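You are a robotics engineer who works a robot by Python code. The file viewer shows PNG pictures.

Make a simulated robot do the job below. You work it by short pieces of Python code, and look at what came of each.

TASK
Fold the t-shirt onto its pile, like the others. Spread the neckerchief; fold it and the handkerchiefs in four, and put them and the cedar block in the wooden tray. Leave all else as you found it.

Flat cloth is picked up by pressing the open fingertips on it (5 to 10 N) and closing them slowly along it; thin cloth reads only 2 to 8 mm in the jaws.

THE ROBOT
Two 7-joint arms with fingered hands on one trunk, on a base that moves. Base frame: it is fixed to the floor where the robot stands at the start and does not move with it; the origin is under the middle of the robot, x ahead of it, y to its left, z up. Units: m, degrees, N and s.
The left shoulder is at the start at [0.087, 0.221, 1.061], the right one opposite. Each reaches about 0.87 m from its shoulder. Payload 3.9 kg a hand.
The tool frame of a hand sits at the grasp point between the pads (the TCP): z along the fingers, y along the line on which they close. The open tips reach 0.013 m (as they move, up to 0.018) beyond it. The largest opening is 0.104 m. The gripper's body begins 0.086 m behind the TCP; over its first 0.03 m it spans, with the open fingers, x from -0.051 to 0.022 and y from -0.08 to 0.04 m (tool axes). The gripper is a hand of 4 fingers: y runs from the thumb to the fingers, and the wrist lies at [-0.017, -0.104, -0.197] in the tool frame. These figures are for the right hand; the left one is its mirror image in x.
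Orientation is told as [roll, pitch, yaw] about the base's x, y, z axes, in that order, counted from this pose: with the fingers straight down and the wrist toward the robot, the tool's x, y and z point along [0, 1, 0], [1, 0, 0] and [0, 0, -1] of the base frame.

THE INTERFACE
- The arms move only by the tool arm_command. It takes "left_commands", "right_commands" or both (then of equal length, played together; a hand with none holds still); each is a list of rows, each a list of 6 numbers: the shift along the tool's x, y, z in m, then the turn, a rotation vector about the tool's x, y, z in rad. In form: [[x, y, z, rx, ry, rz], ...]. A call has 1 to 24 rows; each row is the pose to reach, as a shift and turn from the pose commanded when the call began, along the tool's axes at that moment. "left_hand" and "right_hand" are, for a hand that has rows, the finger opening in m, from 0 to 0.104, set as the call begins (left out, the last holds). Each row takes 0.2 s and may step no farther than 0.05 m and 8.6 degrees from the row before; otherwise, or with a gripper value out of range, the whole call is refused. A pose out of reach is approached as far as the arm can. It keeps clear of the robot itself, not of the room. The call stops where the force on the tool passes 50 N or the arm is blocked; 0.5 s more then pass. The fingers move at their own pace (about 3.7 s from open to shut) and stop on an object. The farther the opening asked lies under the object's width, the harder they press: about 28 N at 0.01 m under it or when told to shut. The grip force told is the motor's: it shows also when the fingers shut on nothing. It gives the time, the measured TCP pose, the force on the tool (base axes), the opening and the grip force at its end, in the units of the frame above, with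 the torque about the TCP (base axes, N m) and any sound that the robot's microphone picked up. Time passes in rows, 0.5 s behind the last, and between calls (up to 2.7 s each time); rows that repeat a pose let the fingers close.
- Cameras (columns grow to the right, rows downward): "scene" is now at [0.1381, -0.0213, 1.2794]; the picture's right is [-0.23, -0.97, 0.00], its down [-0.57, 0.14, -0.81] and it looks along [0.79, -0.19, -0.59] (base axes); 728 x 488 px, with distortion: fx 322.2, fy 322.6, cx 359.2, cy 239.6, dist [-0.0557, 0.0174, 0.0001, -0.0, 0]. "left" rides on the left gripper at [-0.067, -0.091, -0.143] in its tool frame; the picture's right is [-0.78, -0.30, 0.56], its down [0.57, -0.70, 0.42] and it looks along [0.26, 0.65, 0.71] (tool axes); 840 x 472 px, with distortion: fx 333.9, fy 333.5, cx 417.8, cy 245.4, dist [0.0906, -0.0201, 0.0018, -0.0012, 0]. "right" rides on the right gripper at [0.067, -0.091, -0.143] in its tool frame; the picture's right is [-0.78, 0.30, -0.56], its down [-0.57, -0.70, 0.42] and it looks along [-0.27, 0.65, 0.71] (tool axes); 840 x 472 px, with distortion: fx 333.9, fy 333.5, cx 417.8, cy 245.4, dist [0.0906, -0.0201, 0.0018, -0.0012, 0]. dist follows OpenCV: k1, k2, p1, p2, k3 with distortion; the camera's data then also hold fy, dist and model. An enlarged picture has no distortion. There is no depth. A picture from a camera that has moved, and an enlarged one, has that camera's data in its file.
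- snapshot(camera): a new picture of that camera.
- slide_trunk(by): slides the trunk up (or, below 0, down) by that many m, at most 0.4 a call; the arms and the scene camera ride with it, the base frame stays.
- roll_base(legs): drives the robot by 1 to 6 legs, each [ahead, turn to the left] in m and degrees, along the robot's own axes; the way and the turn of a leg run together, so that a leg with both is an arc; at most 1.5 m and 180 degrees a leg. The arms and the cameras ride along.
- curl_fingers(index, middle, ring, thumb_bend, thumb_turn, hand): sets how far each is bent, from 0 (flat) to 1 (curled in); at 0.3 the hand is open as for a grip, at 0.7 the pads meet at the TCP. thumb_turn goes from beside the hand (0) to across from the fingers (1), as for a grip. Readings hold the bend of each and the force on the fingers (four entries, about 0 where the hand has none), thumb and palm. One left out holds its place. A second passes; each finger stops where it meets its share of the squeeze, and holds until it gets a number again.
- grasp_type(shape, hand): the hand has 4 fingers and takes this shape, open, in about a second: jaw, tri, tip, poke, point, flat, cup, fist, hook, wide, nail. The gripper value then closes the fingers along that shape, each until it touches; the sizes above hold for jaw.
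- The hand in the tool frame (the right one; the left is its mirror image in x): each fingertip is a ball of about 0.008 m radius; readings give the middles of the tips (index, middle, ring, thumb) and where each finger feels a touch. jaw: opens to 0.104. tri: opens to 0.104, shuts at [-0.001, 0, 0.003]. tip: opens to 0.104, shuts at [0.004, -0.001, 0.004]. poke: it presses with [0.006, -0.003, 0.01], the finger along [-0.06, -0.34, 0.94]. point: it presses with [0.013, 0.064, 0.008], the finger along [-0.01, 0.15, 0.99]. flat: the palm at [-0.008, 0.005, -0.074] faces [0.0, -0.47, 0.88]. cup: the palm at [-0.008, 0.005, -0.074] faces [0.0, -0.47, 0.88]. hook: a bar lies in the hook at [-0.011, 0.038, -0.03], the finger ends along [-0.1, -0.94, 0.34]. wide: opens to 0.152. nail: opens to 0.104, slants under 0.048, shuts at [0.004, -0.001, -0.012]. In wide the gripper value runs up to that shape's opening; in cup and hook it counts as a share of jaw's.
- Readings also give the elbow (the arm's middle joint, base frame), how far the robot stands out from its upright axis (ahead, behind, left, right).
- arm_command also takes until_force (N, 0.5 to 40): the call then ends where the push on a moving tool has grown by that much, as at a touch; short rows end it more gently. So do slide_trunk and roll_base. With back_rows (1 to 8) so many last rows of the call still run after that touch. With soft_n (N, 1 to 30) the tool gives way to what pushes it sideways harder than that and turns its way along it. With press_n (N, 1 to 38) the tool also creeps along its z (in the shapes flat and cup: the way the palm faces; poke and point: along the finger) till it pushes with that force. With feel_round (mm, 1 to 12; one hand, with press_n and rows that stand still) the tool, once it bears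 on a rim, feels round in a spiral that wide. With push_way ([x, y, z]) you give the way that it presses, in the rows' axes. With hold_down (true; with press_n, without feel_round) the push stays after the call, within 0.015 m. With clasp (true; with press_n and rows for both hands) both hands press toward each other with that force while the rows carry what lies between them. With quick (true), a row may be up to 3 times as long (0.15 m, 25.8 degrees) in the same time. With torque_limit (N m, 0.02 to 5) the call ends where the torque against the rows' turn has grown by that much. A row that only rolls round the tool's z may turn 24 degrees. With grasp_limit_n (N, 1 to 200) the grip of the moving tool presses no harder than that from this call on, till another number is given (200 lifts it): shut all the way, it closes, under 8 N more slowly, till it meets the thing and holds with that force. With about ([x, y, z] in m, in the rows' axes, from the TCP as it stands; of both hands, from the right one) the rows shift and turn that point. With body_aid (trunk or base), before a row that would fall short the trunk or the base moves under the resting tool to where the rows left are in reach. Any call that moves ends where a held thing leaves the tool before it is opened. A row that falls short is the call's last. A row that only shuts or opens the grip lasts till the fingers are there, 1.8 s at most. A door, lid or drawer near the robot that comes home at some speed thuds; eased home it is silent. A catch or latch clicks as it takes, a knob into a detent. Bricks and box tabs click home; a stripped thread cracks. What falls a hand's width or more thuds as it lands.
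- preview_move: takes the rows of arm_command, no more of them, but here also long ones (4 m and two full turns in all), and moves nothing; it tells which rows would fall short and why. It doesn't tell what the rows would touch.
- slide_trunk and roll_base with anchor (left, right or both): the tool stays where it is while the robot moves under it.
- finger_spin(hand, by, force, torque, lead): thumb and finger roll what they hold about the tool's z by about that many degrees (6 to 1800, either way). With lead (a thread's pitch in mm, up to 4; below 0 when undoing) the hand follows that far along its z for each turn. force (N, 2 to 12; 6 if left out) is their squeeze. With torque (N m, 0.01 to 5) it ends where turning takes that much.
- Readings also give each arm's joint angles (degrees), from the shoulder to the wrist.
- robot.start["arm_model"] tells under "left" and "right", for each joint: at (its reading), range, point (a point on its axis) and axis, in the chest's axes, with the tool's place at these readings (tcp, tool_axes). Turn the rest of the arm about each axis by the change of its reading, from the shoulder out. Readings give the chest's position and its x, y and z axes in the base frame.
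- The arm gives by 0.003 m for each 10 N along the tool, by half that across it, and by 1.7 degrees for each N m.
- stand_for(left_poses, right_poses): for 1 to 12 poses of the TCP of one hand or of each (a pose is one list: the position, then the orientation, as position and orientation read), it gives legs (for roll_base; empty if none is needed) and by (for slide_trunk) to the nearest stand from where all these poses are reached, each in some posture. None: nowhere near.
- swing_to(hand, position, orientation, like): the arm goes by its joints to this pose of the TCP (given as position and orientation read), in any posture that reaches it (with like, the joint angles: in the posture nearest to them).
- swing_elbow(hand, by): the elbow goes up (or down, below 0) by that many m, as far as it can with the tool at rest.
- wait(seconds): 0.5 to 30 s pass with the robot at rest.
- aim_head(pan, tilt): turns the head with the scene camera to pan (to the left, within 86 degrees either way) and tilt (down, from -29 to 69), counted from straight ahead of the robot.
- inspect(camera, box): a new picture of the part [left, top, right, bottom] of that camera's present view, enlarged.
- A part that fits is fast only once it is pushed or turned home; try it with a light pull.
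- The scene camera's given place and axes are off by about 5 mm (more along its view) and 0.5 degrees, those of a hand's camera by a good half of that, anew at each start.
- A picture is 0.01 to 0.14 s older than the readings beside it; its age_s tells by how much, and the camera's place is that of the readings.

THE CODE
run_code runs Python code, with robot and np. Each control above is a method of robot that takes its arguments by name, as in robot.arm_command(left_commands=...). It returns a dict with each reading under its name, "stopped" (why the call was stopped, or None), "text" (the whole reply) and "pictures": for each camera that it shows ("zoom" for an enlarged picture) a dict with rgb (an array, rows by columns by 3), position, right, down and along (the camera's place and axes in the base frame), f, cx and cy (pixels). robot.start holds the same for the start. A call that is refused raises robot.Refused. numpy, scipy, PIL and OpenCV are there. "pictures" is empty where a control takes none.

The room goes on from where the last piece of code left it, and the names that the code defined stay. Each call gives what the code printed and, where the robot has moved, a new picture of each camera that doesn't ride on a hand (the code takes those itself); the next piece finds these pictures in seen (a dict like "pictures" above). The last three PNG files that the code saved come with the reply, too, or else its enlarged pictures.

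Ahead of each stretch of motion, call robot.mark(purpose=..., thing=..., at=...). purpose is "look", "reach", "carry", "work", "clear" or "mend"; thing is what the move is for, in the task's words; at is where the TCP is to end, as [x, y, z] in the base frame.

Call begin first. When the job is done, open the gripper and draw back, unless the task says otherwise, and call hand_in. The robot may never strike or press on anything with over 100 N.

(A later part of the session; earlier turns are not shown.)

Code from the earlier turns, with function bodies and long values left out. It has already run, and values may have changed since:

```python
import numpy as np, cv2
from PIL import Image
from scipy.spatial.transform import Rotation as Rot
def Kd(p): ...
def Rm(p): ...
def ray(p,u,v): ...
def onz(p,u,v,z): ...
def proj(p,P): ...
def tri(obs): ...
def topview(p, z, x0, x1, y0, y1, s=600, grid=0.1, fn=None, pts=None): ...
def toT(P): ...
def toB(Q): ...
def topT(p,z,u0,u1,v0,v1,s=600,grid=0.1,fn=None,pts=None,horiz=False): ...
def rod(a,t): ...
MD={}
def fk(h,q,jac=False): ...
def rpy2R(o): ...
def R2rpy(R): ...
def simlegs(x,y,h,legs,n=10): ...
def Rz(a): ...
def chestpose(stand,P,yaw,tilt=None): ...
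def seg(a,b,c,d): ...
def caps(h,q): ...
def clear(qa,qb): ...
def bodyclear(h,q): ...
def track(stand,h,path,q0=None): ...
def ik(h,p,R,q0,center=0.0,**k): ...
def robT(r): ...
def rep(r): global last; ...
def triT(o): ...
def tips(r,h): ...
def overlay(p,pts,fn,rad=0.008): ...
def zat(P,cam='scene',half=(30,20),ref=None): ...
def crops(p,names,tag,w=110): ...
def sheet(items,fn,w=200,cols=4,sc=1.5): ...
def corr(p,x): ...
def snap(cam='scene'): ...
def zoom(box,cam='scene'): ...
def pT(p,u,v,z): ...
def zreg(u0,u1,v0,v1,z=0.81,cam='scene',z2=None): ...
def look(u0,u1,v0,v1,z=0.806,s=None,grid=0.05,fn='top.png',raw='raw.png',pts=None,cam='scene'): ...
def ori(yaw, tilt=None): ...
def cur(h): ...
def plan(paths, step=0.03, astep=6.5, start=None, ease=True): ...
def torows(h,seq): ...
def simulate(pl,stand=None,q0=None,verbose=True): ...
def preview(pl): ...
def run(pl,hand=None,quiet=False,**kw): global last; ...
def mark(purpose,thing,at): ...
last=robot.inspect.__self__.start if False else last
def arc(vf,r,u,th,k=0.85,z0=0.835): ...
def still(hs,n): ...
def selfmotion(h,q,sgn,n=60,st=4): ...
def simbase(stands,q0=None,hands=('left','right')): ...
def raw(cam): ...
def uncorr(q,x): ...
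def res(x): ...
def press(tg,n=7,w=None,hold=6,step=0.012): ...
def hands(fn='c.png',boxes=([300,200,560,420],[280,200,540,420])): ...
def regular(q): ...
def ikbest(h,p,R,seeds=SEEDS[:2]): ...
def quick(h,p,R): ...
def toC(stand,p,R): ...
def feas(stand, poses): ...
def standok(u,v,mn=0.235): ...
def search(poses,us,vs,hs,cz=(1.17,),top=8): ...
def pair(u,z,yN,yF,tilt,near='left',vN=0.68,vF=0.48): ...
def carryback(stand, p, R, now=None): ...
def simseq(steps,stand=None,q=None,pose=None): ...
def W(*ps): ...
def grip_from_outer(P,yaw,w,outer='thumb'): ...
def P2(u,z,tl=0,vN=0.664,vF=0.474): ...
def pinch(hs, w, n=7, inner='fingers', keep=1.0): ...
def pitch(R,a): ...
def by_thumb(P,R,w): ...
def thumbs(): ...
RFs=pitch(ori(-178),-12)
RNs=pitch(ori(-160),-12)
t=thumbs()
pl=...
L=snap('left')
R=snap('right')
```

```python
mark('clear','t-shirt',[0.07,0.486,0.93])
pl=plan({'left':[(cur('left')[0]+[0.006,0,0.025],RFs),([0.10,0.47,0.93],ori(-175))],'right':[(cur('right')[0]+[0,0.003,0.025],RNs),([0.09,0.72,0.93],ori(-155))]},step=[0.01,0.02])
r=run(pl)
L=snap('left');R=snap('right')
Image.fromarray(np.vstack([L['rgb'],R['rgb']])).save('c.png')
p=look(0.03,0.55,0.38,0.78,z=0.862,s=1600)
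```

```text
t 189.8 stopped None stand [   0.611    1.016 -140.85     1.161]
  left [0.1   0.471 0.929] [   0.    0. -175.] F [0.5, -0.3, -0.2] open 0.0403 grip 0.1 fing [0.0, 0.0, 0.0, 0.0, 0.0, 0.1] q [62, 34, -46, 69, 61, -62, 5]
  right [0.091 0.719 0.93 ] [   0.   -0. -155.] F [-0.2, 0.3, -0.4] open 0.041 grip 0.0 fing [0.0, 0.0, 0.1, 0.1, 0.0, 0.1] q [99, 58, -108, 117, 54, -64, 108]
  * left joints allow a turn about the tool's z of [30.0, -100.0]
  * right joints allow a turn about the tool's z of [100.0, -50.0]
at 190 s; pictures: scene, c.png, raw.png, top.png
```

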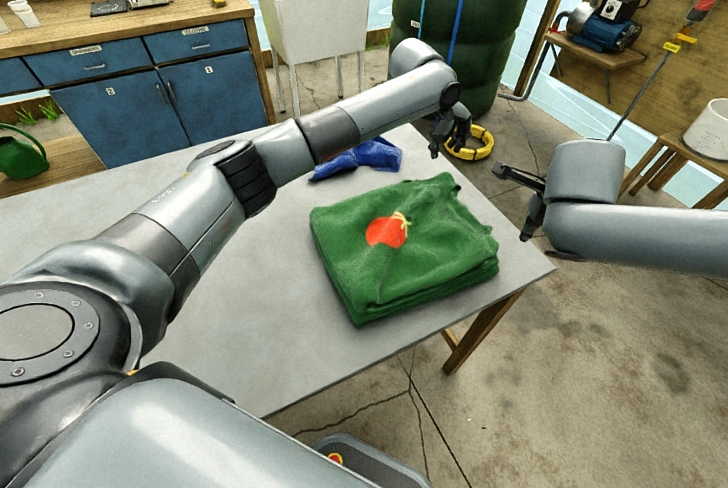

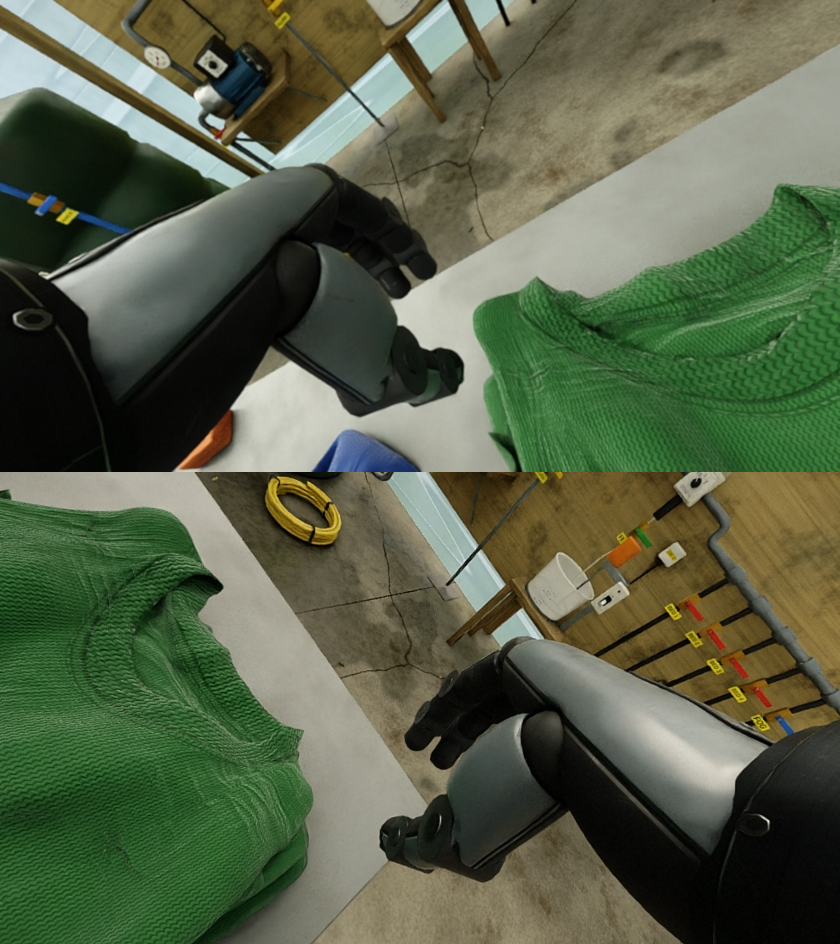

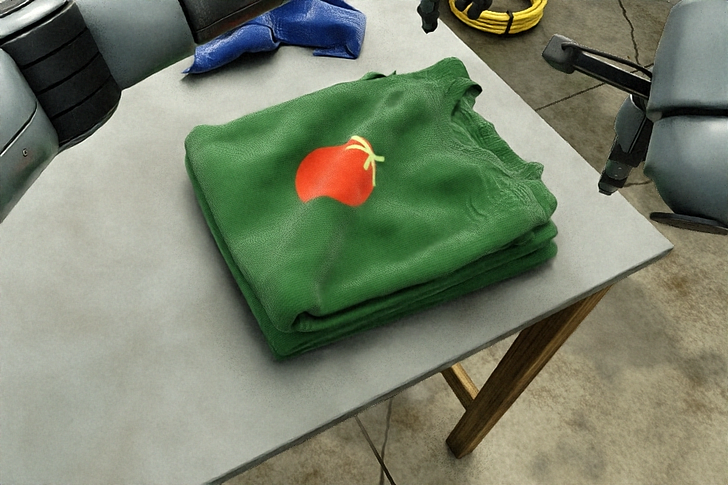

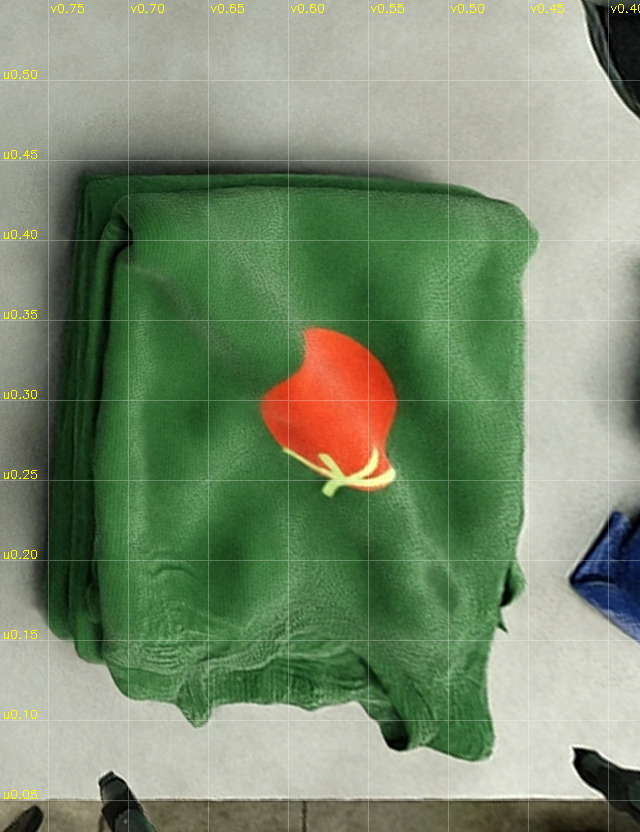

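```python
mark('work','t-shirt',[0.31,0.53,0.875])
RS=ori(-168)
r=run(plan({'left':[([0.20,0.50,0.925],RS),([0.28,0.522,0.90],RS)]},step=0.03),quiet=True)
r=run(plan({'left':[([0.28,0.522,0.855],RS)]},step=0.005),until_force=1.0)
p0=cur('left')[0]
r=run(plan({'left':[(p0+[0.026,0.004,-0.001],RS)]},step=0.006))
p=look(0.03,0.55,0.38,0.78,z=0.862,s=1600)
```

```text
t 194.2 stopped stopped in row 9 (left hand): the force on the tool changed by as much as was asked; the commanded pose now lies on the row's line, as far along as the tool got stand [   0.611    1.016 -140.85     1.161]
  left [0.28  0.522 0.863] [   0.    0. -168.] F [0.2, 0.0, 0.7] open 0.04 grip 0.1 fing [0.0, 0.1, 0.0, 0.0, 0.0, 0.0] q [28, 59, -39, 117, 46, -60, 28]
  right [0.091 0.72  0.93 ] [   0.   -0. -155.] F [-0.3, 0.2, -0.3] open 0.041 grip 0.1 fing [0.0, 0.0, 0.1, 0.1, 0.0, 0.1] q [99, 58, -108, 117, 54, -64, 108]
  * left joints allow a turn about the tool's z of [200.0, -80.0]
  * stopped in row 9 (left hand) the force on the tool changed by as much as was asked; the commanded pose now lies on the row's line, as far along as the tool got
t 196.2 stopped None stand [   0.611    1.016 -140.85     1.161]
  left [0.306 0.526 0.862] [   0.    0. -168.] F [-0.8, 0.4, 0.6] open 0.04 grip 0.0 fing [0.0, 0.0, 0.0, 0.0, 0.0, 0.0] q [23, 63, -37, 122, 46, -59, 29]
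  right [0.09 0.72 0.93] [   0.   -0. -155.] F [-0.2, 0.4, -0.4] open 0.041 grip 0.2 fing [0.0, 0.0, 0.0, 0.1, 0.0, 0.1] q [99, 58, -108, 117, 54, -64, 108]
  * left joints allow a turn about the tool's z of [200.0, -80.0]
at 197 s; pictures: scene, raw.png, top.png
```

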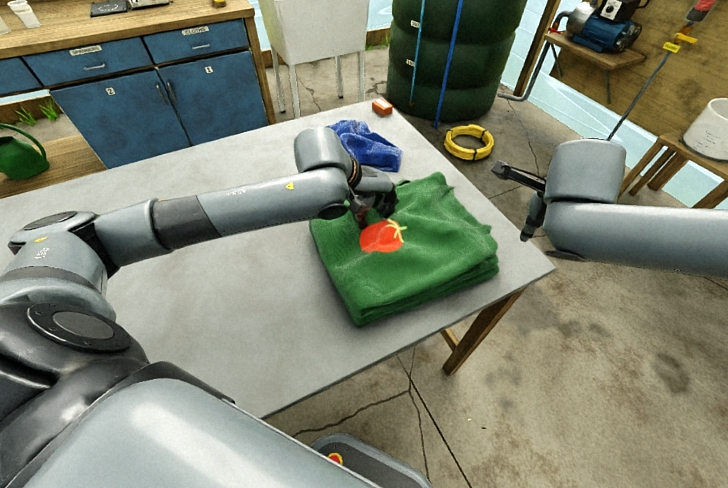

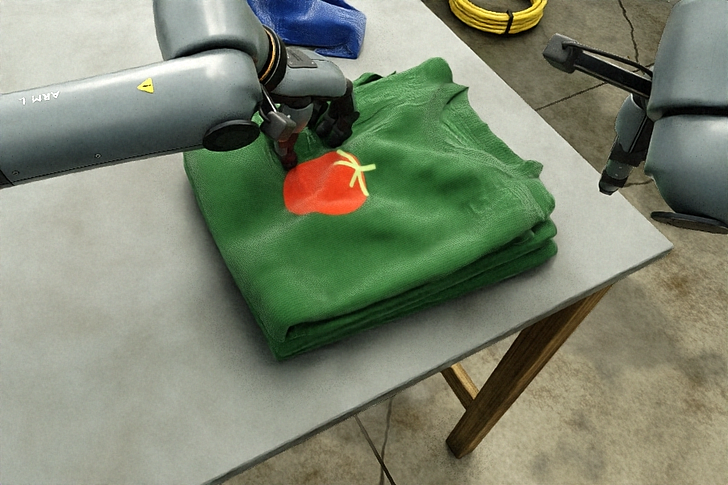

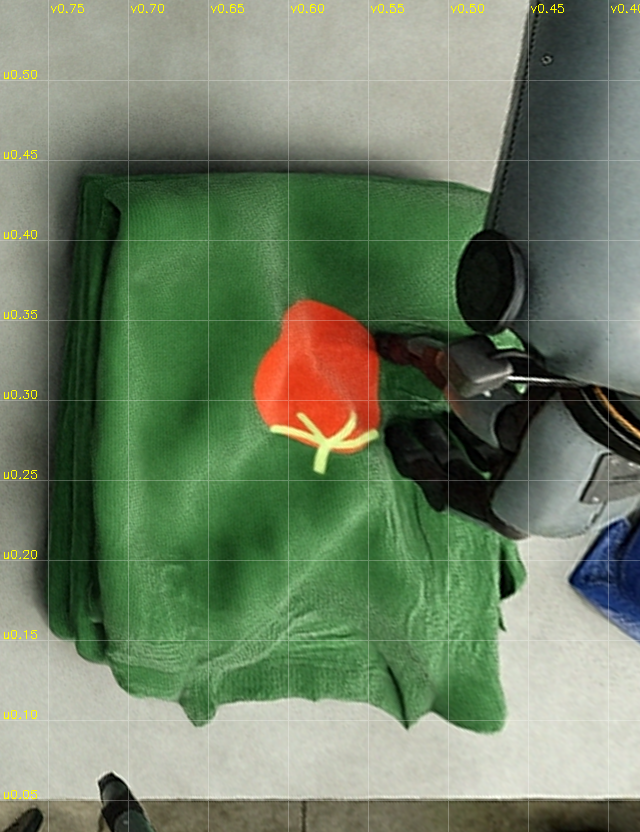

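```python
mark('reach','neckerchief',[0.42,0.30,0.95])
pl=plan({'left':[([0.308,0.526,0.895],RS),([0.37,0.40,0.95],ori(-160)),([0.43,0.27,0.96],ori(-160))]},step=[0.016,0.035,0.035]);simulate(pl);r=preview(pl)
if 'every row' in r['text']:
    r=run(pl)
    NL=snap('left');Image.fromarray(NL['rgb']).save('c.png')
    NS=zreg(0.1,0.42,0.06,0.4,z2=0.85);Image.fromarray(NS['rgb']).save('raw.png')
    p=look(0.03,0.55,0.38,0.78,z=0.862,s=1400,raw=None)
```

```text
left err mm [0, 0, 0, 0, 0, 0, 0, 0, 0, 0, 0] q end [27, 81, -21, 91, 89, -58, -8]
arm clearance 0.156 body 0.234
preview: every row is in reach
left fingertips at the last pose, as now bent (base frame): [[1.067, -0.071, 0.955], [1.068, -0.091, 0.955], [1.069, -0.112, 0.959], [1.124, -0.077, 0.956]]
t 200.8 stopped None stand [   0.611    1.016 -140.85     1.161]
  left [0.43  0.269 0.958] [  -0.   -0. -160.] F [0.3, 0.2, -0.1] open 0.04 grip 0.0 fing [0.1, 0.1, 0.0, 0.0, 0.1, 0.0] q [26, 76, -16, 89, 85, -62, -10]
  right [0.09 0.72 0.93] [   0.   -0. -155.] F [-0.3, 0.5, -0.5] open 0.041 grip 0.2 fing [0.1, 0.1, 0.0, 0.0, 0.0, 0.1] q [99, 58, -108, 117, 54, -64, 108]
  * left joints allow a turn about the tool's z of [60.0, -170.0]
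at 201 s; pictures: scene, c.png, raw.png, top.png
```

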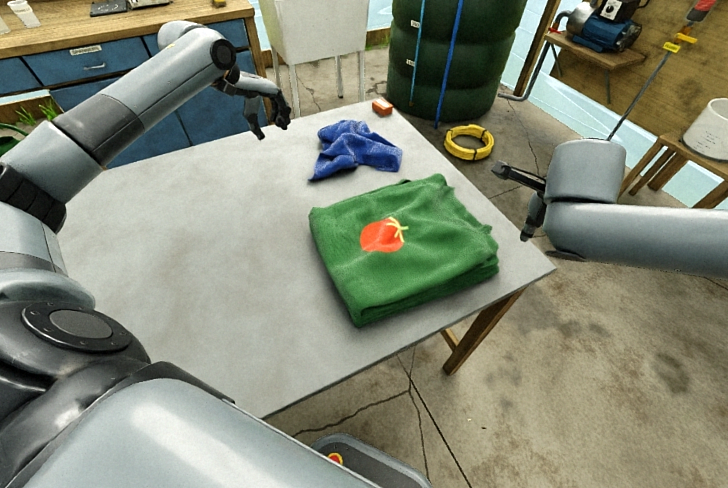

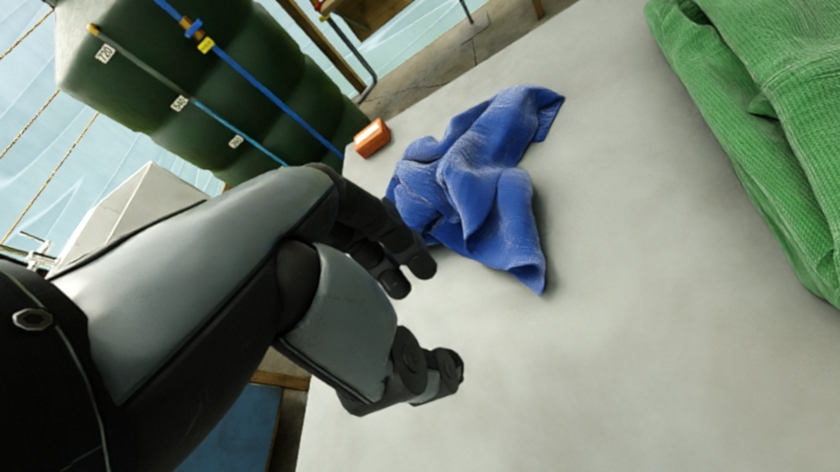

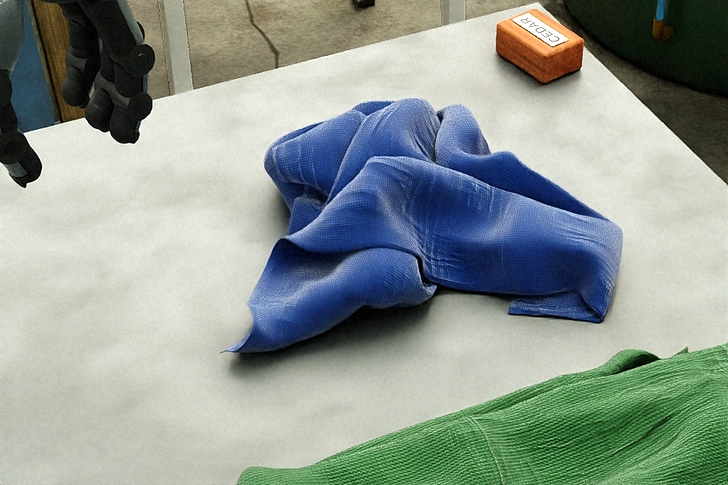

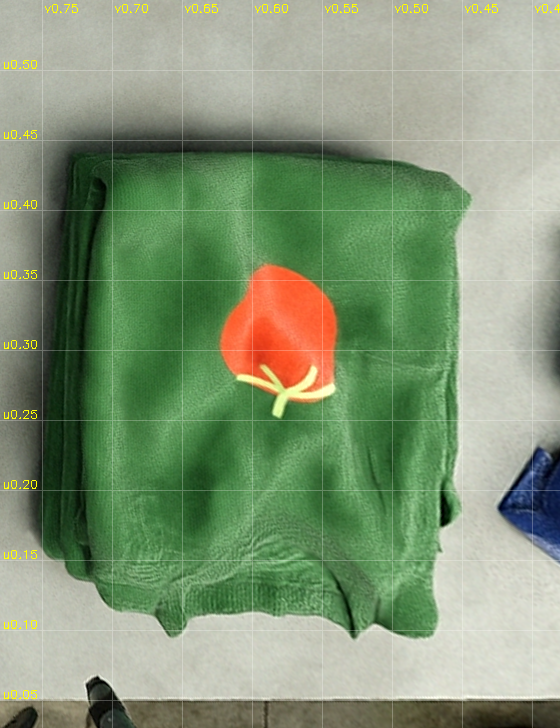

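```python
NLz=zoom([370,70,600,310],'left');Image.fromarray(NLz['rgb']).save('a.png')
NSz=zreg(0.14,0.40,0.25,0.39,z2=0.84)
def gam(im,g=0.6): return (255*(im/255.)**g).astype(np.uint8)
Image.fromarray(gam(NSz['rgb'])).save('b.png')
topT(NL,0.812,0.08,0.44,0.05,0.42,s=2200,grid=0.05,fn='top.png');
print('A',triT([(NS,222,351),(NL,540,296)]),'B',triT([(NS,509,314),(NL,533,141)]),'fold',triT([(NS,601,322),(NL,564,97)]))
```

```text
A (array([0.375, 0.298, 0.811]), [0.001, 0.001]) B (array([0.189, 0.326, 0.798]), [0.0041, 0.0041]) fold (array([0.147, 0.368, 0.804]), [0.001, 0.001])
at 201 s; pictures: a.png, b.png, top.png
```

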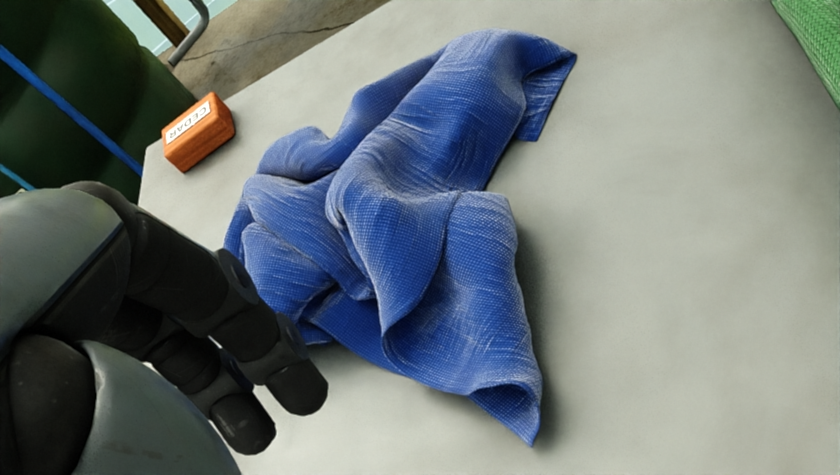

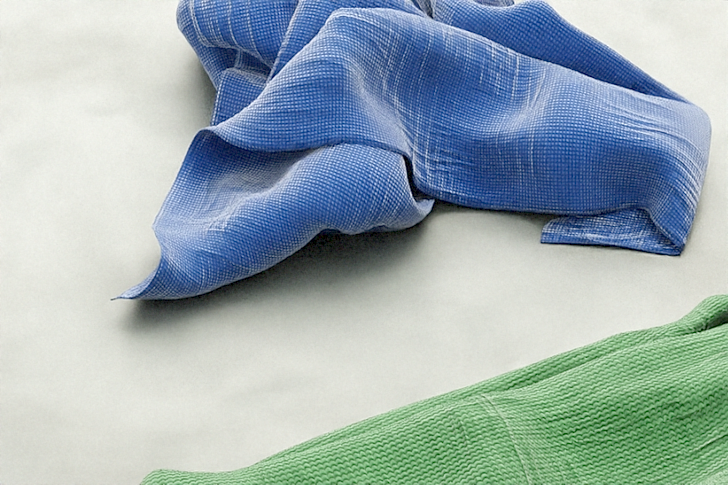

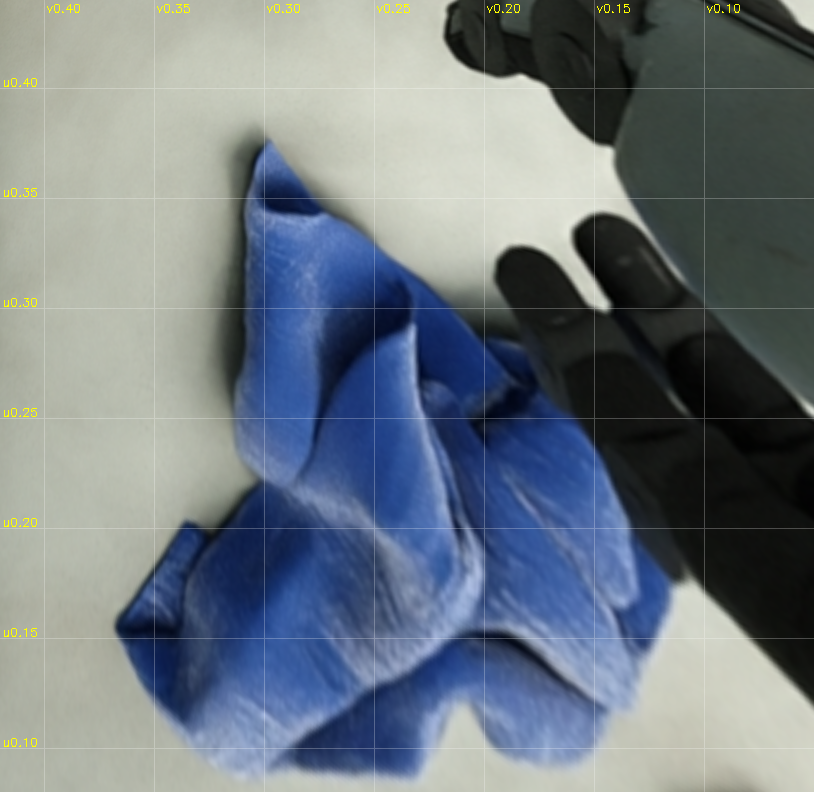

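```python
mark('reach','neckerchief',[0.355,0.294,0.815])
RA=ori(-97)
pl=plan({'left':[([0.38,0.288,0.89],ori(-115)),([0.357,0.294,0.845],RA)]},step=[0.022,0.016],astep=7.5);simulate(pl);r=preview(pl)
if 'every row' in r['text']:
    r=run(pl,hand=0.05)
    L=snap('left');overlay(L,[np.r_[q[:2],0.805] for q in tips(r,'left')],'c.png')
    topT(L,0.812,0.25,0.44,0.2,0.4,s=3000,grid=0.025,fn='top.png',pts=toT(tips(r,'left')))
    Image.fromarray(zreg(0.25,0.44,0.2,0.4,z2=0.86)['rgb']).save('raw.png')
```

```text
left err mm [0, 0, 0, 0, 0, 0, 0, 0, 0, 0] q end [48, 69, -64, 92, 40, -69, 90]
arm clearance 0.277 body 0.279
preview: every row is in reach
left fingertips at the last pose, as now bent (base frame): [[1.013, -0.057, 0.841], [1.031, -0.065, 0.841], [1.051, -0.073, 0.845], [1.044, -0.008, 0.842]]
t 203.3 stopped None stand [   0.611    1.016 -140.85     1.161]
  left [0.357 0.293 0.845] [  0.   0. -97.] F [0.1, 0.0, -0.2] open 0.049 grip 0.1 fing [0.1, 0.0, 0.1, 0.0, 0.0, 0.1] q [33, 54, -36, 87, 27, -78, 76]
  right [0.09  0.719 0.93 ] [   0.   -0. -155.] F [-0.1, 0.6, -0.3] open 0.041 grip 0.1 fing [0.0, 0.1, 0.1, 0.0, 0.0, 0.0] q [99, 58, -108, 117, 54, -64, 108]
  * left joints allow a turn about the tool's z of [120.0, -80.0]
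at 203 s; pictures: scene, c.png, top.png, raw.png
```

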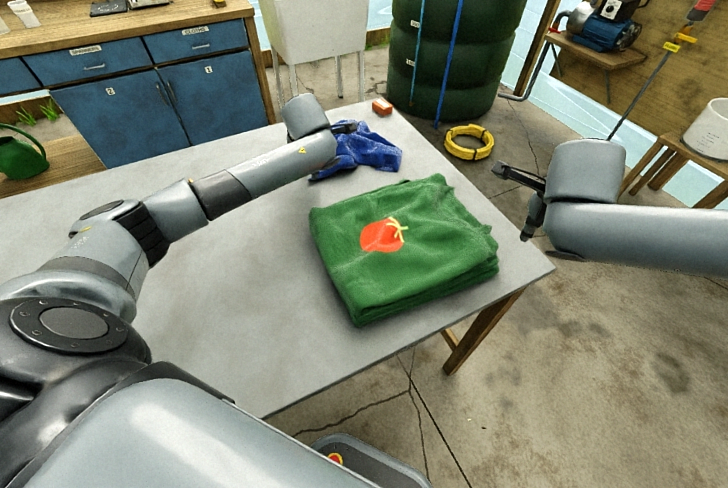

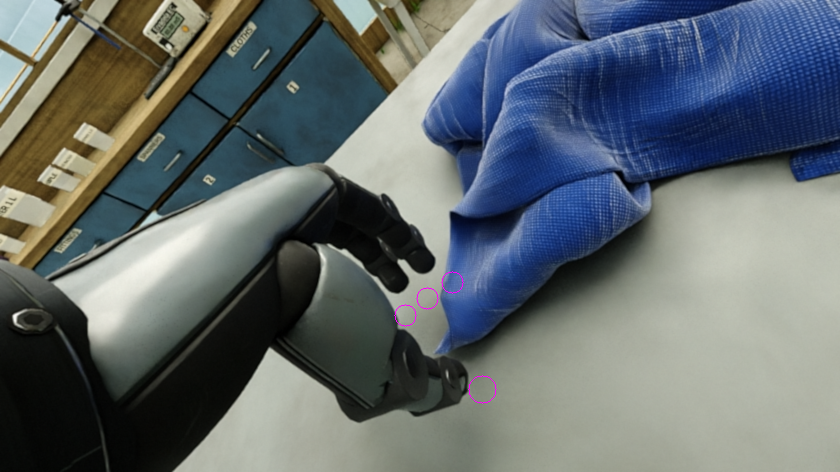

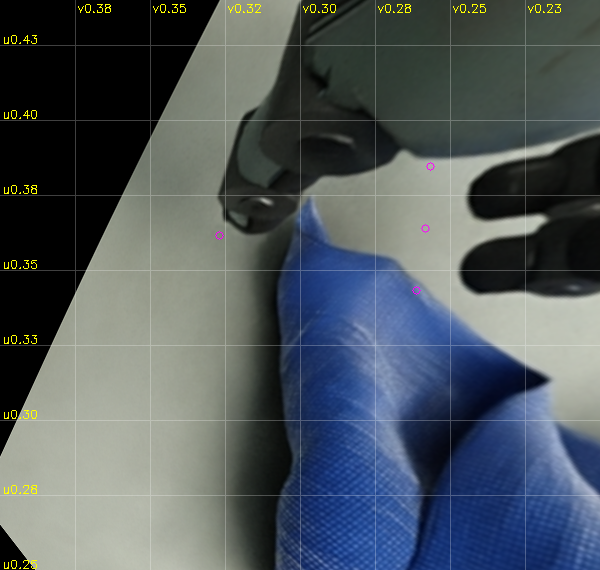

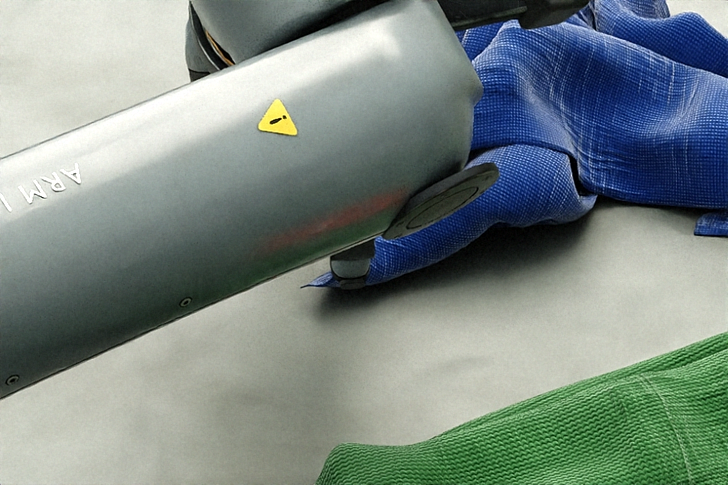

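```python
r=run(plan({'left':[([0.347,0.286,0.82],RA)]},step=0.009),quiet=True)
r=robot.arm_command(**still(['left'],5),press_n=6);rep(r)
mark('work','neckerchief',[0.36,0.286,0.90])
r=pinch(['left'],0.05,n=6,inner=None)
z1=zoom([300,160,620,420],'left')['rgb']
r=run(plan({'left':[([0.35,0.286,0.85],RA),([0.365,0.286,0.92],RA)]},step=[0.015,0.03]));print(r['left_fingertips'])
Image.fromarray(np.vstack([z1,zoom([300,160,620,420],'left')['rgb']])).save('c.png')
```

```text
t 205.8 stopped None stand [   0.611    1.016 -140.85     1.161]
  left [0.347 0.286 0.814] [ -0.  -0. -97.] F [-0.4, -0.3, 5.8] open 0.0493 grip 0.0 fing [0.0, 0.0, 0.0, 0.0, 4.8, 0.0] q [34, 51, -40, 81, 25, -73, 77]
  right [0.09 0.72 0.93] [   0.   -0. -155.] F [-0.3, 0.4, -0.4] open 0.041 grip 0.0 fing [0.0, 0.1, 0.0, 0.0, 0.0, 0.0] q [99, 58, -108, 117, 54, -64, 108]
  * left_mean force [0.07, -0.06, 2.01]
  * left_touch [None, None, None, [-0.004, -0.0385, 0.0139]]
  * right_mean force [-0.23, 0.45, -0.39]
  * left joints allow a turn about the tool's z of [100.0, -70.0]
t 210.5 stopped None stand [   0.611    1.016 -140.85     1.161]
  left [0.347 0.286 0.814] [  0.  -0. -97.] F [-0.2, 0.8, 5.8] open 0.0 grip 27.8 fing [0.1, 0.1, 0.1, 0.0, 4.5, 0.0] q [34, 51, -40, 81, 25, -73, 77]
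  right [0.09  0.721 0.93 ] [   0.   -0. -155.] F [-0.5, 0.3, -0.7] open 0.041 grip 0.1 fing [0.0, 0.0, 0.0, 0.1, 0.1, 0.1] q [99, 58, -108, 117, 54, -64, 108]
  * left_mean force [-0.45, 0.75, 5.78]
  * left_touch [None, None, None, [-0.0021, -0.0145, 0.0127]]
  * right_mean force [-0.42, 0.34, -0.46]
  * left joints allow a turn about the tool's z of [100.0, -70.0]
   gap left 0.0105
t 212.0 stopped None stand [   0.611    1.016 -140.85     1.162]
  left [0.366 0.286 0.917] [  0.   0. -97.] F [0.2, 0.0, 0.0] open 0.0 grip 28.0 fing [0.0, 0.0, 0.1, 0.1, 0.1, 0.1] q [36, 59, -32, 92, 32, -84, 73]
  right [0.09 0.72 0.93] [   0.   -0. -155.] F [-0.2, 0.5, -0.4] open 0.041 grip 0.1 fing [0.0, 0.0, 0.0, 0.1, 0.0, 0.1] q [99, 58, -108, 117, 54, -64, 108]
  * left joints allow a turn about the tool's z of [120.0, -90.0]
[[-0.0076, 0.0019, 0.0035], [0.0105, 0.0001, 0.0043], [0.0291, 0.0013, 0.0006], [0.001, -0.0095, 0.0031]]
at 212 s; pictures: scene, c.png
```

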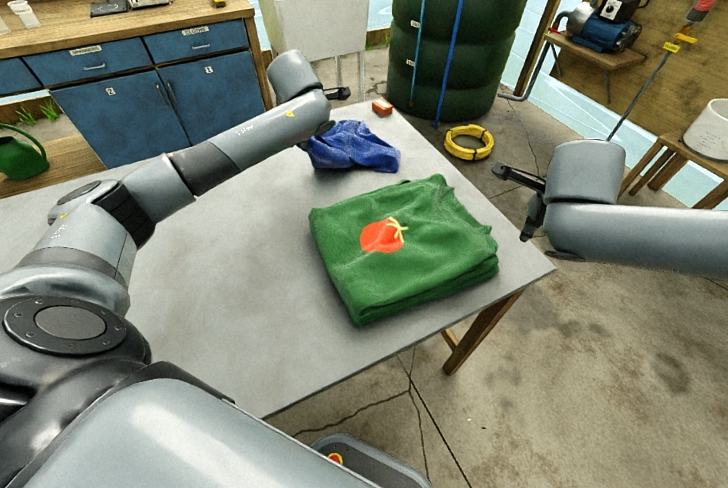

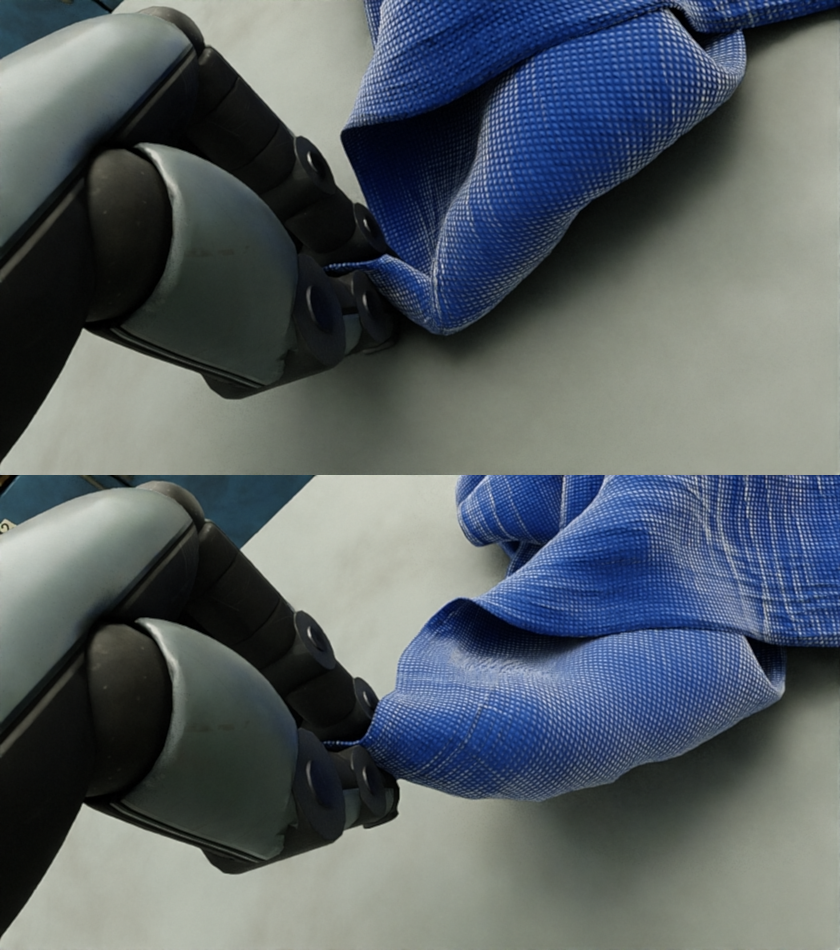

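```python
mark('work','neckerchief',[0.52,0.36,1.32])
pl=plan({'left':[([0.42,0.29,1.06],pitch(ori(-105),-10)),([0.48,0.32,1.2],pitch(ori(-118),-25)),([0.52,0.36,1.32],pitch(ori(-130),-40))]},step=0.03)
print(pitch(ori(-130),-40)[:,2].round(2))
simulate(pl);r=preview(pl)
if 'every row' in r['text']:
    r=run(pl);print(r['left_fingertips'])
    L=snap('left');Image.fromarray(L['rgb']).save('c.png')
```

```text
[-0.41 -0.49 -0.77]
left err mm [0, 0, 0, 0, 0, 0, 0, 0, 0, 0, 0, 0, 0, 0, 0] q end [111, 137, -82, 134, 71, -47, 45]
arm clearance 0.276 body 0.249
preview: every row is in reach
left fingertips at the last pose, as now bent (base frame): [[1.2, -0.015, 1.317], [1.211, -0.029, 1.316], [1.222, -0.043, 1.319], [1.212, -0.016, 1.311]]
t 215.7 stopped None stand [   0.611    1.016 -140.85     1.16 ]
  left [0.521 0.359 1.319] [  -0.  -40. -130.] F [-0.1, -0.4, 0.3] open 0.0 grip 28.1 fing [0.0, 0.1, 0.1, 0.1, 0.0, 0.0] q [9, 73, 43, 127, 57, -79, 32]
  right [0.09  0.719 0.93 ] [   0.   -0. -155.] F [-0.2, 0.5, -0.5] open 0.041 grip 0.1 fing [0.0, 0.1, 0.0, 0.1, 0.0, 0.1] q [99, 58, -108, 117, 54, -64, 108]
  * left joints allow a turn about the tool's z of [130.0, -140.0]
[[-0.0076, 0.0019, 0.0035], [0.0105, 0.0001, 0.0043], [0.0291, 0.0013, 0.0006], [0.0013, -0.008, 0.0029]]
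at 216 s; pictures: scene, c.png
```

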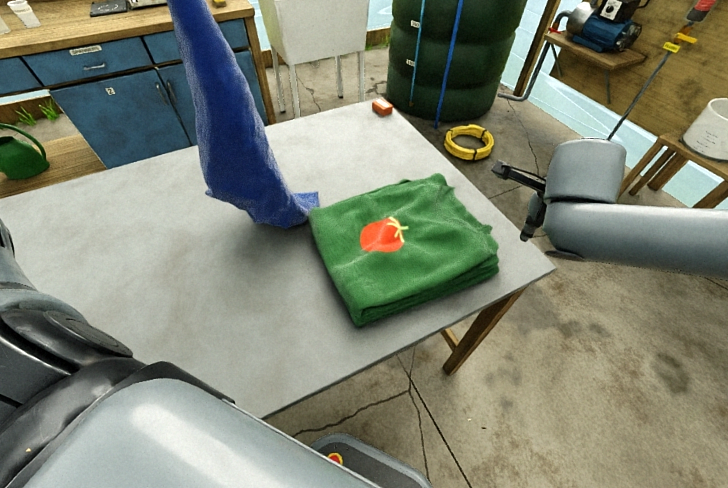

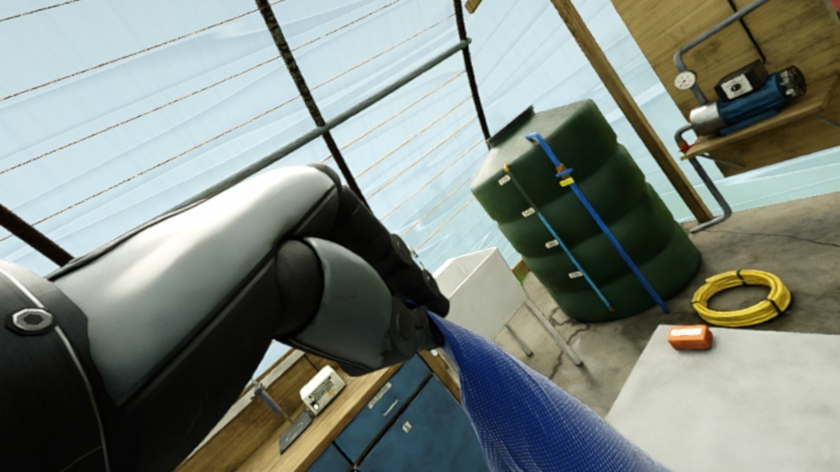

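```python
Image.fromarray(gam(zoom([370,260,500,380],'left')['rgb'],0.5)).save('c.png')
D1=zoom([150,100,345,240]);Image.fromarray(gam(D1['rgb'],0.7)).save('raw.png')
```

```text
at 219 s; pictures: c.png, raw.png
```

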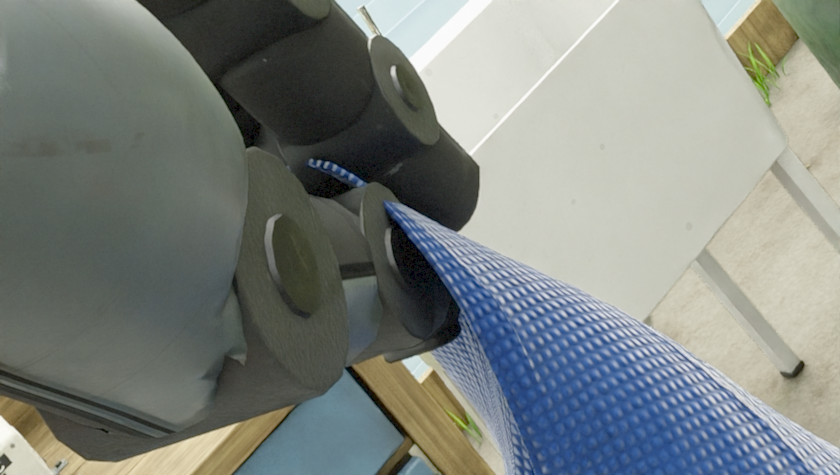

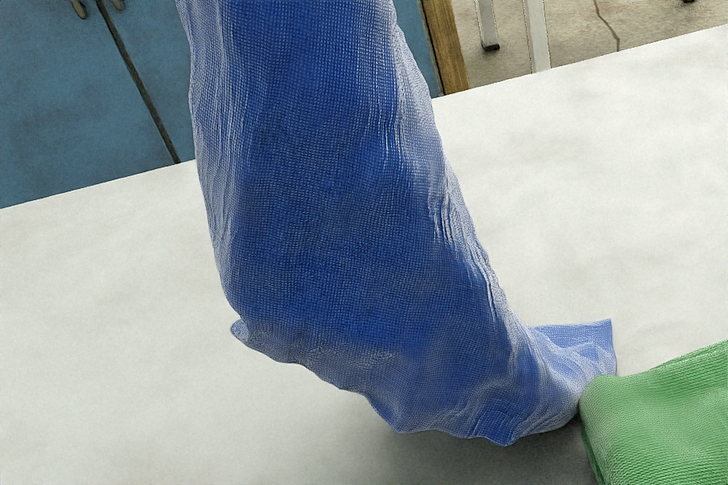

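```python
def roll(R,a): return R@Rot.from_euler('y',a,degrees=True).as_matrix()
SN=np.array([0.85,1.21,-90,1.161])
Rside=roll(ori(-90),65);print(Rside.round(2))
g=carryback(SN,[0.47,0.66,1.04],Rside);print(g[0])
pl=plan({'right':[([0.07,0.82,0.99],roll(ori(-150),25)),g]},step=0.035,astep=7.5)
_=simseq([('arm',{'right':[([0.07,0.82,0.99],roll(ori(-150),25)),g]}),('base',[[-0.31,0]]),('base',[[0,50.8]],('left',))])
r=preview(pl)
```

```text
[[ 0.42  0.    0.91]
 [ 0.   -1.    0.  ]
 [ 0.91  0.   -0.42]]
[-0.05593591  0.96304918  1.0392    ]
Traceback (most recent call last):
  File "code82", line 7, in <module>
    _=simseq([('arm',{'right':[([0.07,0.82,0.99],roll(ori(-150),25)),g]}),('base',[[-0.31,0]]),('base',[[0,50.8]],('left',))])
  File "code61", line 11, in simseq
    e=max(max(E[h]) for h in E);QQ={h:np.array(Q[h]) for h in Q}
  File "code61", line 11, in <genexpr>
    e=max(max(E[h]) for h in E);QQ={h:np.array(Q[h]) for h in Q}
          ~~~^^^^^^
ValueError: max() iterable argument is empty
at 219 s; pictures: none, as the robot has not moved
```

```python
def simseq(steps,stand=None,q=None,pose=None):
    stand=np.array(robT(last) if stand is None else stand,float)
    q=dict(q) if q else {h:np.array(last[h+'_joint angles'],float) for h in('left','right')}
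    pose=pose or {h:cur(h) for h in('left','right')}
    for s in steps:
        if s[0]=='arm':
            pl=plan(s[1],start=pose,step=0.04,astep=8);Q,E,c,b=simulate(pl,stand=stand,q0=q,verbose=False)
            q={h:Q[h][-1] for h in Q};pose=dict(pose);pose.update({h:pl[h][-1] for h in pl})
            e=max(max(E[h]) for h in pl);QQ={h:np.array(Q[h]) for h in Q}
        else:
            P=simlegs(*stand[:3],s[1],n=6);e=0;c=b=9;QQ={h:[] for h in q};dz=s[3] if len(s)>3 else 0;z0=stand[3]
            anch=s[2] if len(s)>2 else ()
            old=stand.copy()
            for k,x in enumerate(P):
                stand=np.r_[x,z0+dz*k/(len(P)-1)]
                for h in q:
                    if h in anch: q[h],ee,aa=ik(h,*toC(stand,*pose[h]),q[h]);e=max(e,ee+0.003*aa)
                    QQ[h].append(q[h]);b=min(b,bodyclear(h,q[h]))
                c=min(c,clear(q['left'],q['right']))
            pose={h:(pose[h] if h in anch else carryback(old,*pose[h],now=stand)) for h in pose};QQ={h:np.array(QQ[h]) for h in QQ}
        mg=min((np.minimum(QQ[h]-MD[h]['rng'][:,0],MD[h]['rng'][:,1]-QQ[h])).min() for h in QQ)
        print(s[0],'stand',stand.round(2),'err %.3f clr %.3f body %.3f jm %.0f'%(e,c,b,mg),'q2max',[int(QQ[h][:,1].max()) for h in QQ],[q[h].round().astype(int).tolist() for h in q],[pose[h][0].round(2).tolist() for h in pose] if s[0]=='base' else '')
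    return stand,q,pose
_=simseq([('arm',{'right':[([0.07,0.82,0.99],roll(ori(-150),25)),g]}),('base',[[-0.31,0]]),('base',[[0,50.8]],('left',))])
r=preview(pl)
```

```text
arm stand [   0.61    1.02 -140.85    1.16] err 0.000 clr 0.466 body 0.227 jm 10 q2max [73, 79] [[9, 73, 43, 127, 57, -79, 32], [6, 55, 23, 96, 109, -74, 23]] 
base stand [   0.85    1.21 -140.85    1.16] err 0.000 clr 0.791 body 0.264 jm 17 q2max [73, 54] [[9, 73, 43, 127, 57, -79, 32], [6, 55, 23, 96, 109, -74, 23]] [[0.76, 0.56, 1.32], [0.18, 1.16, 1.04]]
base stand [  0.85   1.21 -90.05   1.16] err 0.105 clr 0.414 body 0.185 jm 3 q2max [143, 54] [[-62, 144, 84, 108, 45, -15, 78], [6, 55, 23, 96, 109, -74, 23]] [[0.76, 0.56, 1.32], [0.47, 0.66, 1.04]]
preview: every row is in reach
right fingertips at the last pose, as now bent (base frame): [[0.806, 0.708, 1.046], [0.802, 0.716, 1.028], [0.798, 0.727, 1.01], [0.856, 0.734, 1.038]]
at 219 s; pictures: scene
```

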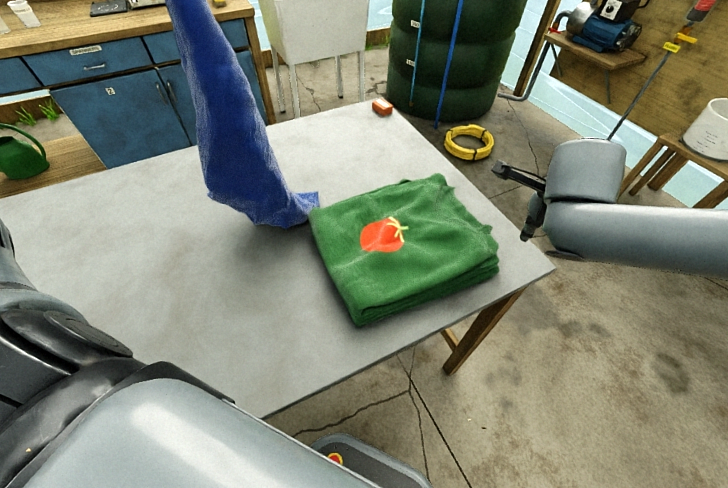

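```python
def preview_base(legs,hands,stand0=None,pose=None,n=8):
    # preview what anchored hands would have to do, as rows from where the robot stands now
    now=robT(last);s=now if stand0 is None else np.array(stand0,float)
    pose=pose or {h:carryback(now,*cur(h),now=s) for h in hands}
    P=simlegs(*s[:3],legs,n=n)[1:]
    pl={h:[carryback(np.r_[x,s[3]],*pose[h],now=now) for x in P] for h in hands}
    r=robot.preview_move(**{h+'_commands':torows(h,pl[h]) for h in pl});print(r['text'].split('\n')[0][:400]);return r
preview_base([[0,50.8]],['left'],n=16);
```

```text
every row is in reach
at 219 s; pictures: scene
```

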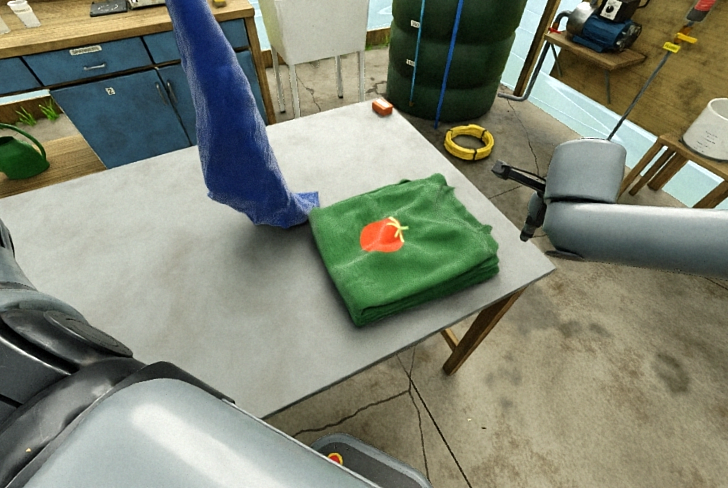

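```python
mark('carry','neckerchief',[0.92,0.56,1.48])
g=carryback(SN,[0.50,0.64,0.93],Rside)
pl=plan({'right':[([0.07,0.82,0.95],roll(ori(-150),25)),g]},step=0.035,astep=7.5);r=preview(pl)
r=robot.slide_trunk(by=0.17);last=r
g=carryback(np.r_[SN[:3],robT(last)[3]],[0.50,0.64,1.08],Rside)
pl=plan({'right':[([0.07,0.82,1.10],roll(ori(-150),25)),g]},step=0.035,astep=7.5)
r=run(pl,hand=0.045)
r=robot.roll_base(legs=[[-0.31,0],[0,14]]);rep(r)
r=robot.roll_base(legs=[[0,float(-90-robT(last)[2])]],anchor='left');rep(r)
r=robot.aim_head(pan=0,tilt=45)
R=snap('right');Image.fromarray(R['rgb']).save('c.png')
```

```text
preview: every row is in reach
right fingertips at the last pose, as now bent (base frame): [[0.799, 0.672, 0.936], [0.795, 0.68, 0.918], [0.791, 0.692, 0.9], [0.849, 0.699, 0.928]]
t 224.4 stopped None stand [   0.611    1.016 -140.85     1.332]
  left [0.519 0.358 1.488] [  -0.  -40. -130.] F [0.1, -0.3, -0.2] open 0.0 grip 27.9 fing [0.0, 0.0, 0.1, 0.0, 0.0, 0.0] q [8, 73, 43, 127, 57, -79, 32]
  right [-0.053  0.928  1.08 ] [  65.    0. -141.] F [-0.2, 0.2, -0.2] open 0.0446 grip 0.1 fing [0.1, 0.0, 0.1, 0.0, 0.0, 0.1] q [71, 86, -120, 85, 41, 51, 114]
  * right joints allow a turn about the tool's z of [40.0, -60.0]
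t 228.0 stopped None stand [   0.856    1.211 -127.15     1.332]
  left [0.923 0.549 1.488] [  -0.  -40. -116.] F [0.3, -0.5, 0.0] open 0.0 grip 28.6 fing [0.0, 0.1, 0.1, 0.1, 0.0, 0.1] q [8, 73, 43, 127, 57, -79, 32]
  right [0.229 0.962 1.081] [  65.    0. -127.] F [-0.7, 0.4, -0.2] open 0.0446 grip 0.1 fing [0.0, 0.0, 0.0, 0.0, 0.1, 0.1] q [71, 86, -120, 85, 41, 50, 114]
t 234.3 stopped None stand [  0.855   1.216 -89.75    1.332]
  left [0.923 0.549 1.488] [  -0.  -40. -116.] F [0.5, -0.1, 0.0] open 0.0 grip 27.8 fing [0.0, 0.0, 0.0, 0.0, 0.0, 0.0] q [74, 58, -37, 108, 51, -57, 44]
  right [0.508 0.635 1.08 ] [ 65.   0. -90.] F [-0.3, 0.2, -0.2] open 0.0446 grip 0.1 fing [0.0, 0.0, 0.1, 0.0, 0.1, 0.0] q [70, 87, -119, 85, 40, 50, 114]
at 236 s; pictures: scene, c.png
```

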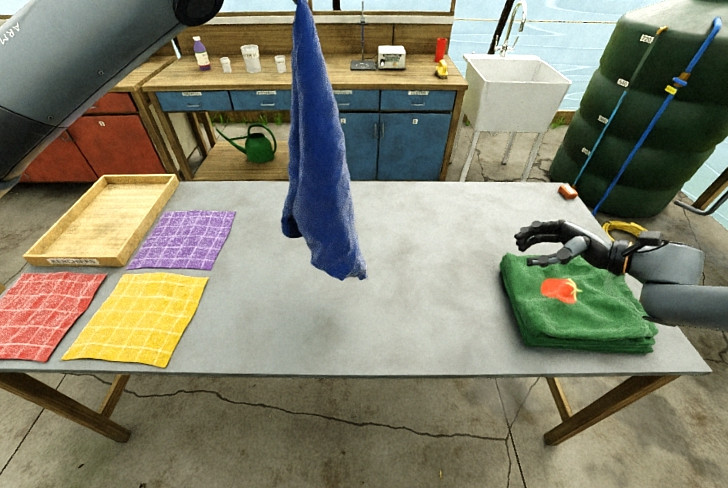

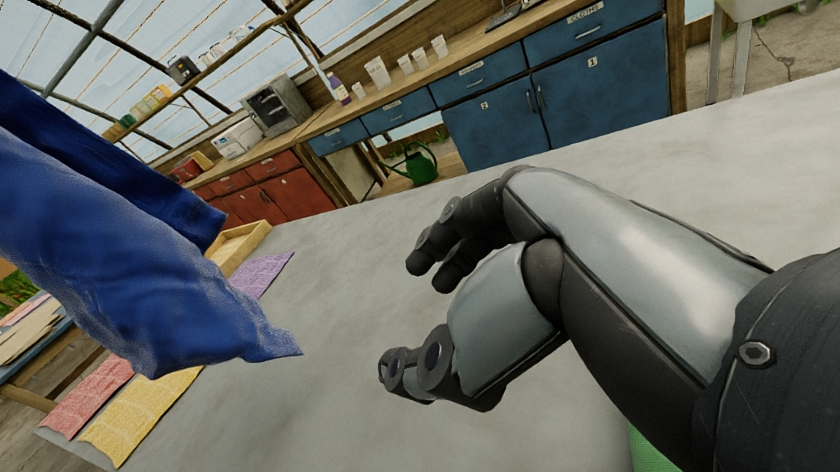

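```python
S6=snap()
D1=zoom([235,130,415,300]);D2=zoom([0,60,340,400],'right')
Image.fromarray(gam(D1['rgb'],0.6)).save('a.png');Image.fromarray(gam(D2['rgb'],0.5)).save('b.png')
KZ=zoom([0,160,260,380]);topT(KZ,0.803,1.25,2.0,-0.05,0.82,s=1000,grid=0.05,fn='top.png');
R6=snap('right')
print('C',triT([(S6,366,278),(R6,303,354)]),'side',triT([(S6,283,233),(R6,227,215)]))
```

```text
C (array([0.827, 0.567, 0.902]), [0.0002, 0.0002]) side (array([1.024, 0.439, 1.023]), [0.0636, 0.0636])
at 236 s; pictures: a.png, b.png, top.png
```

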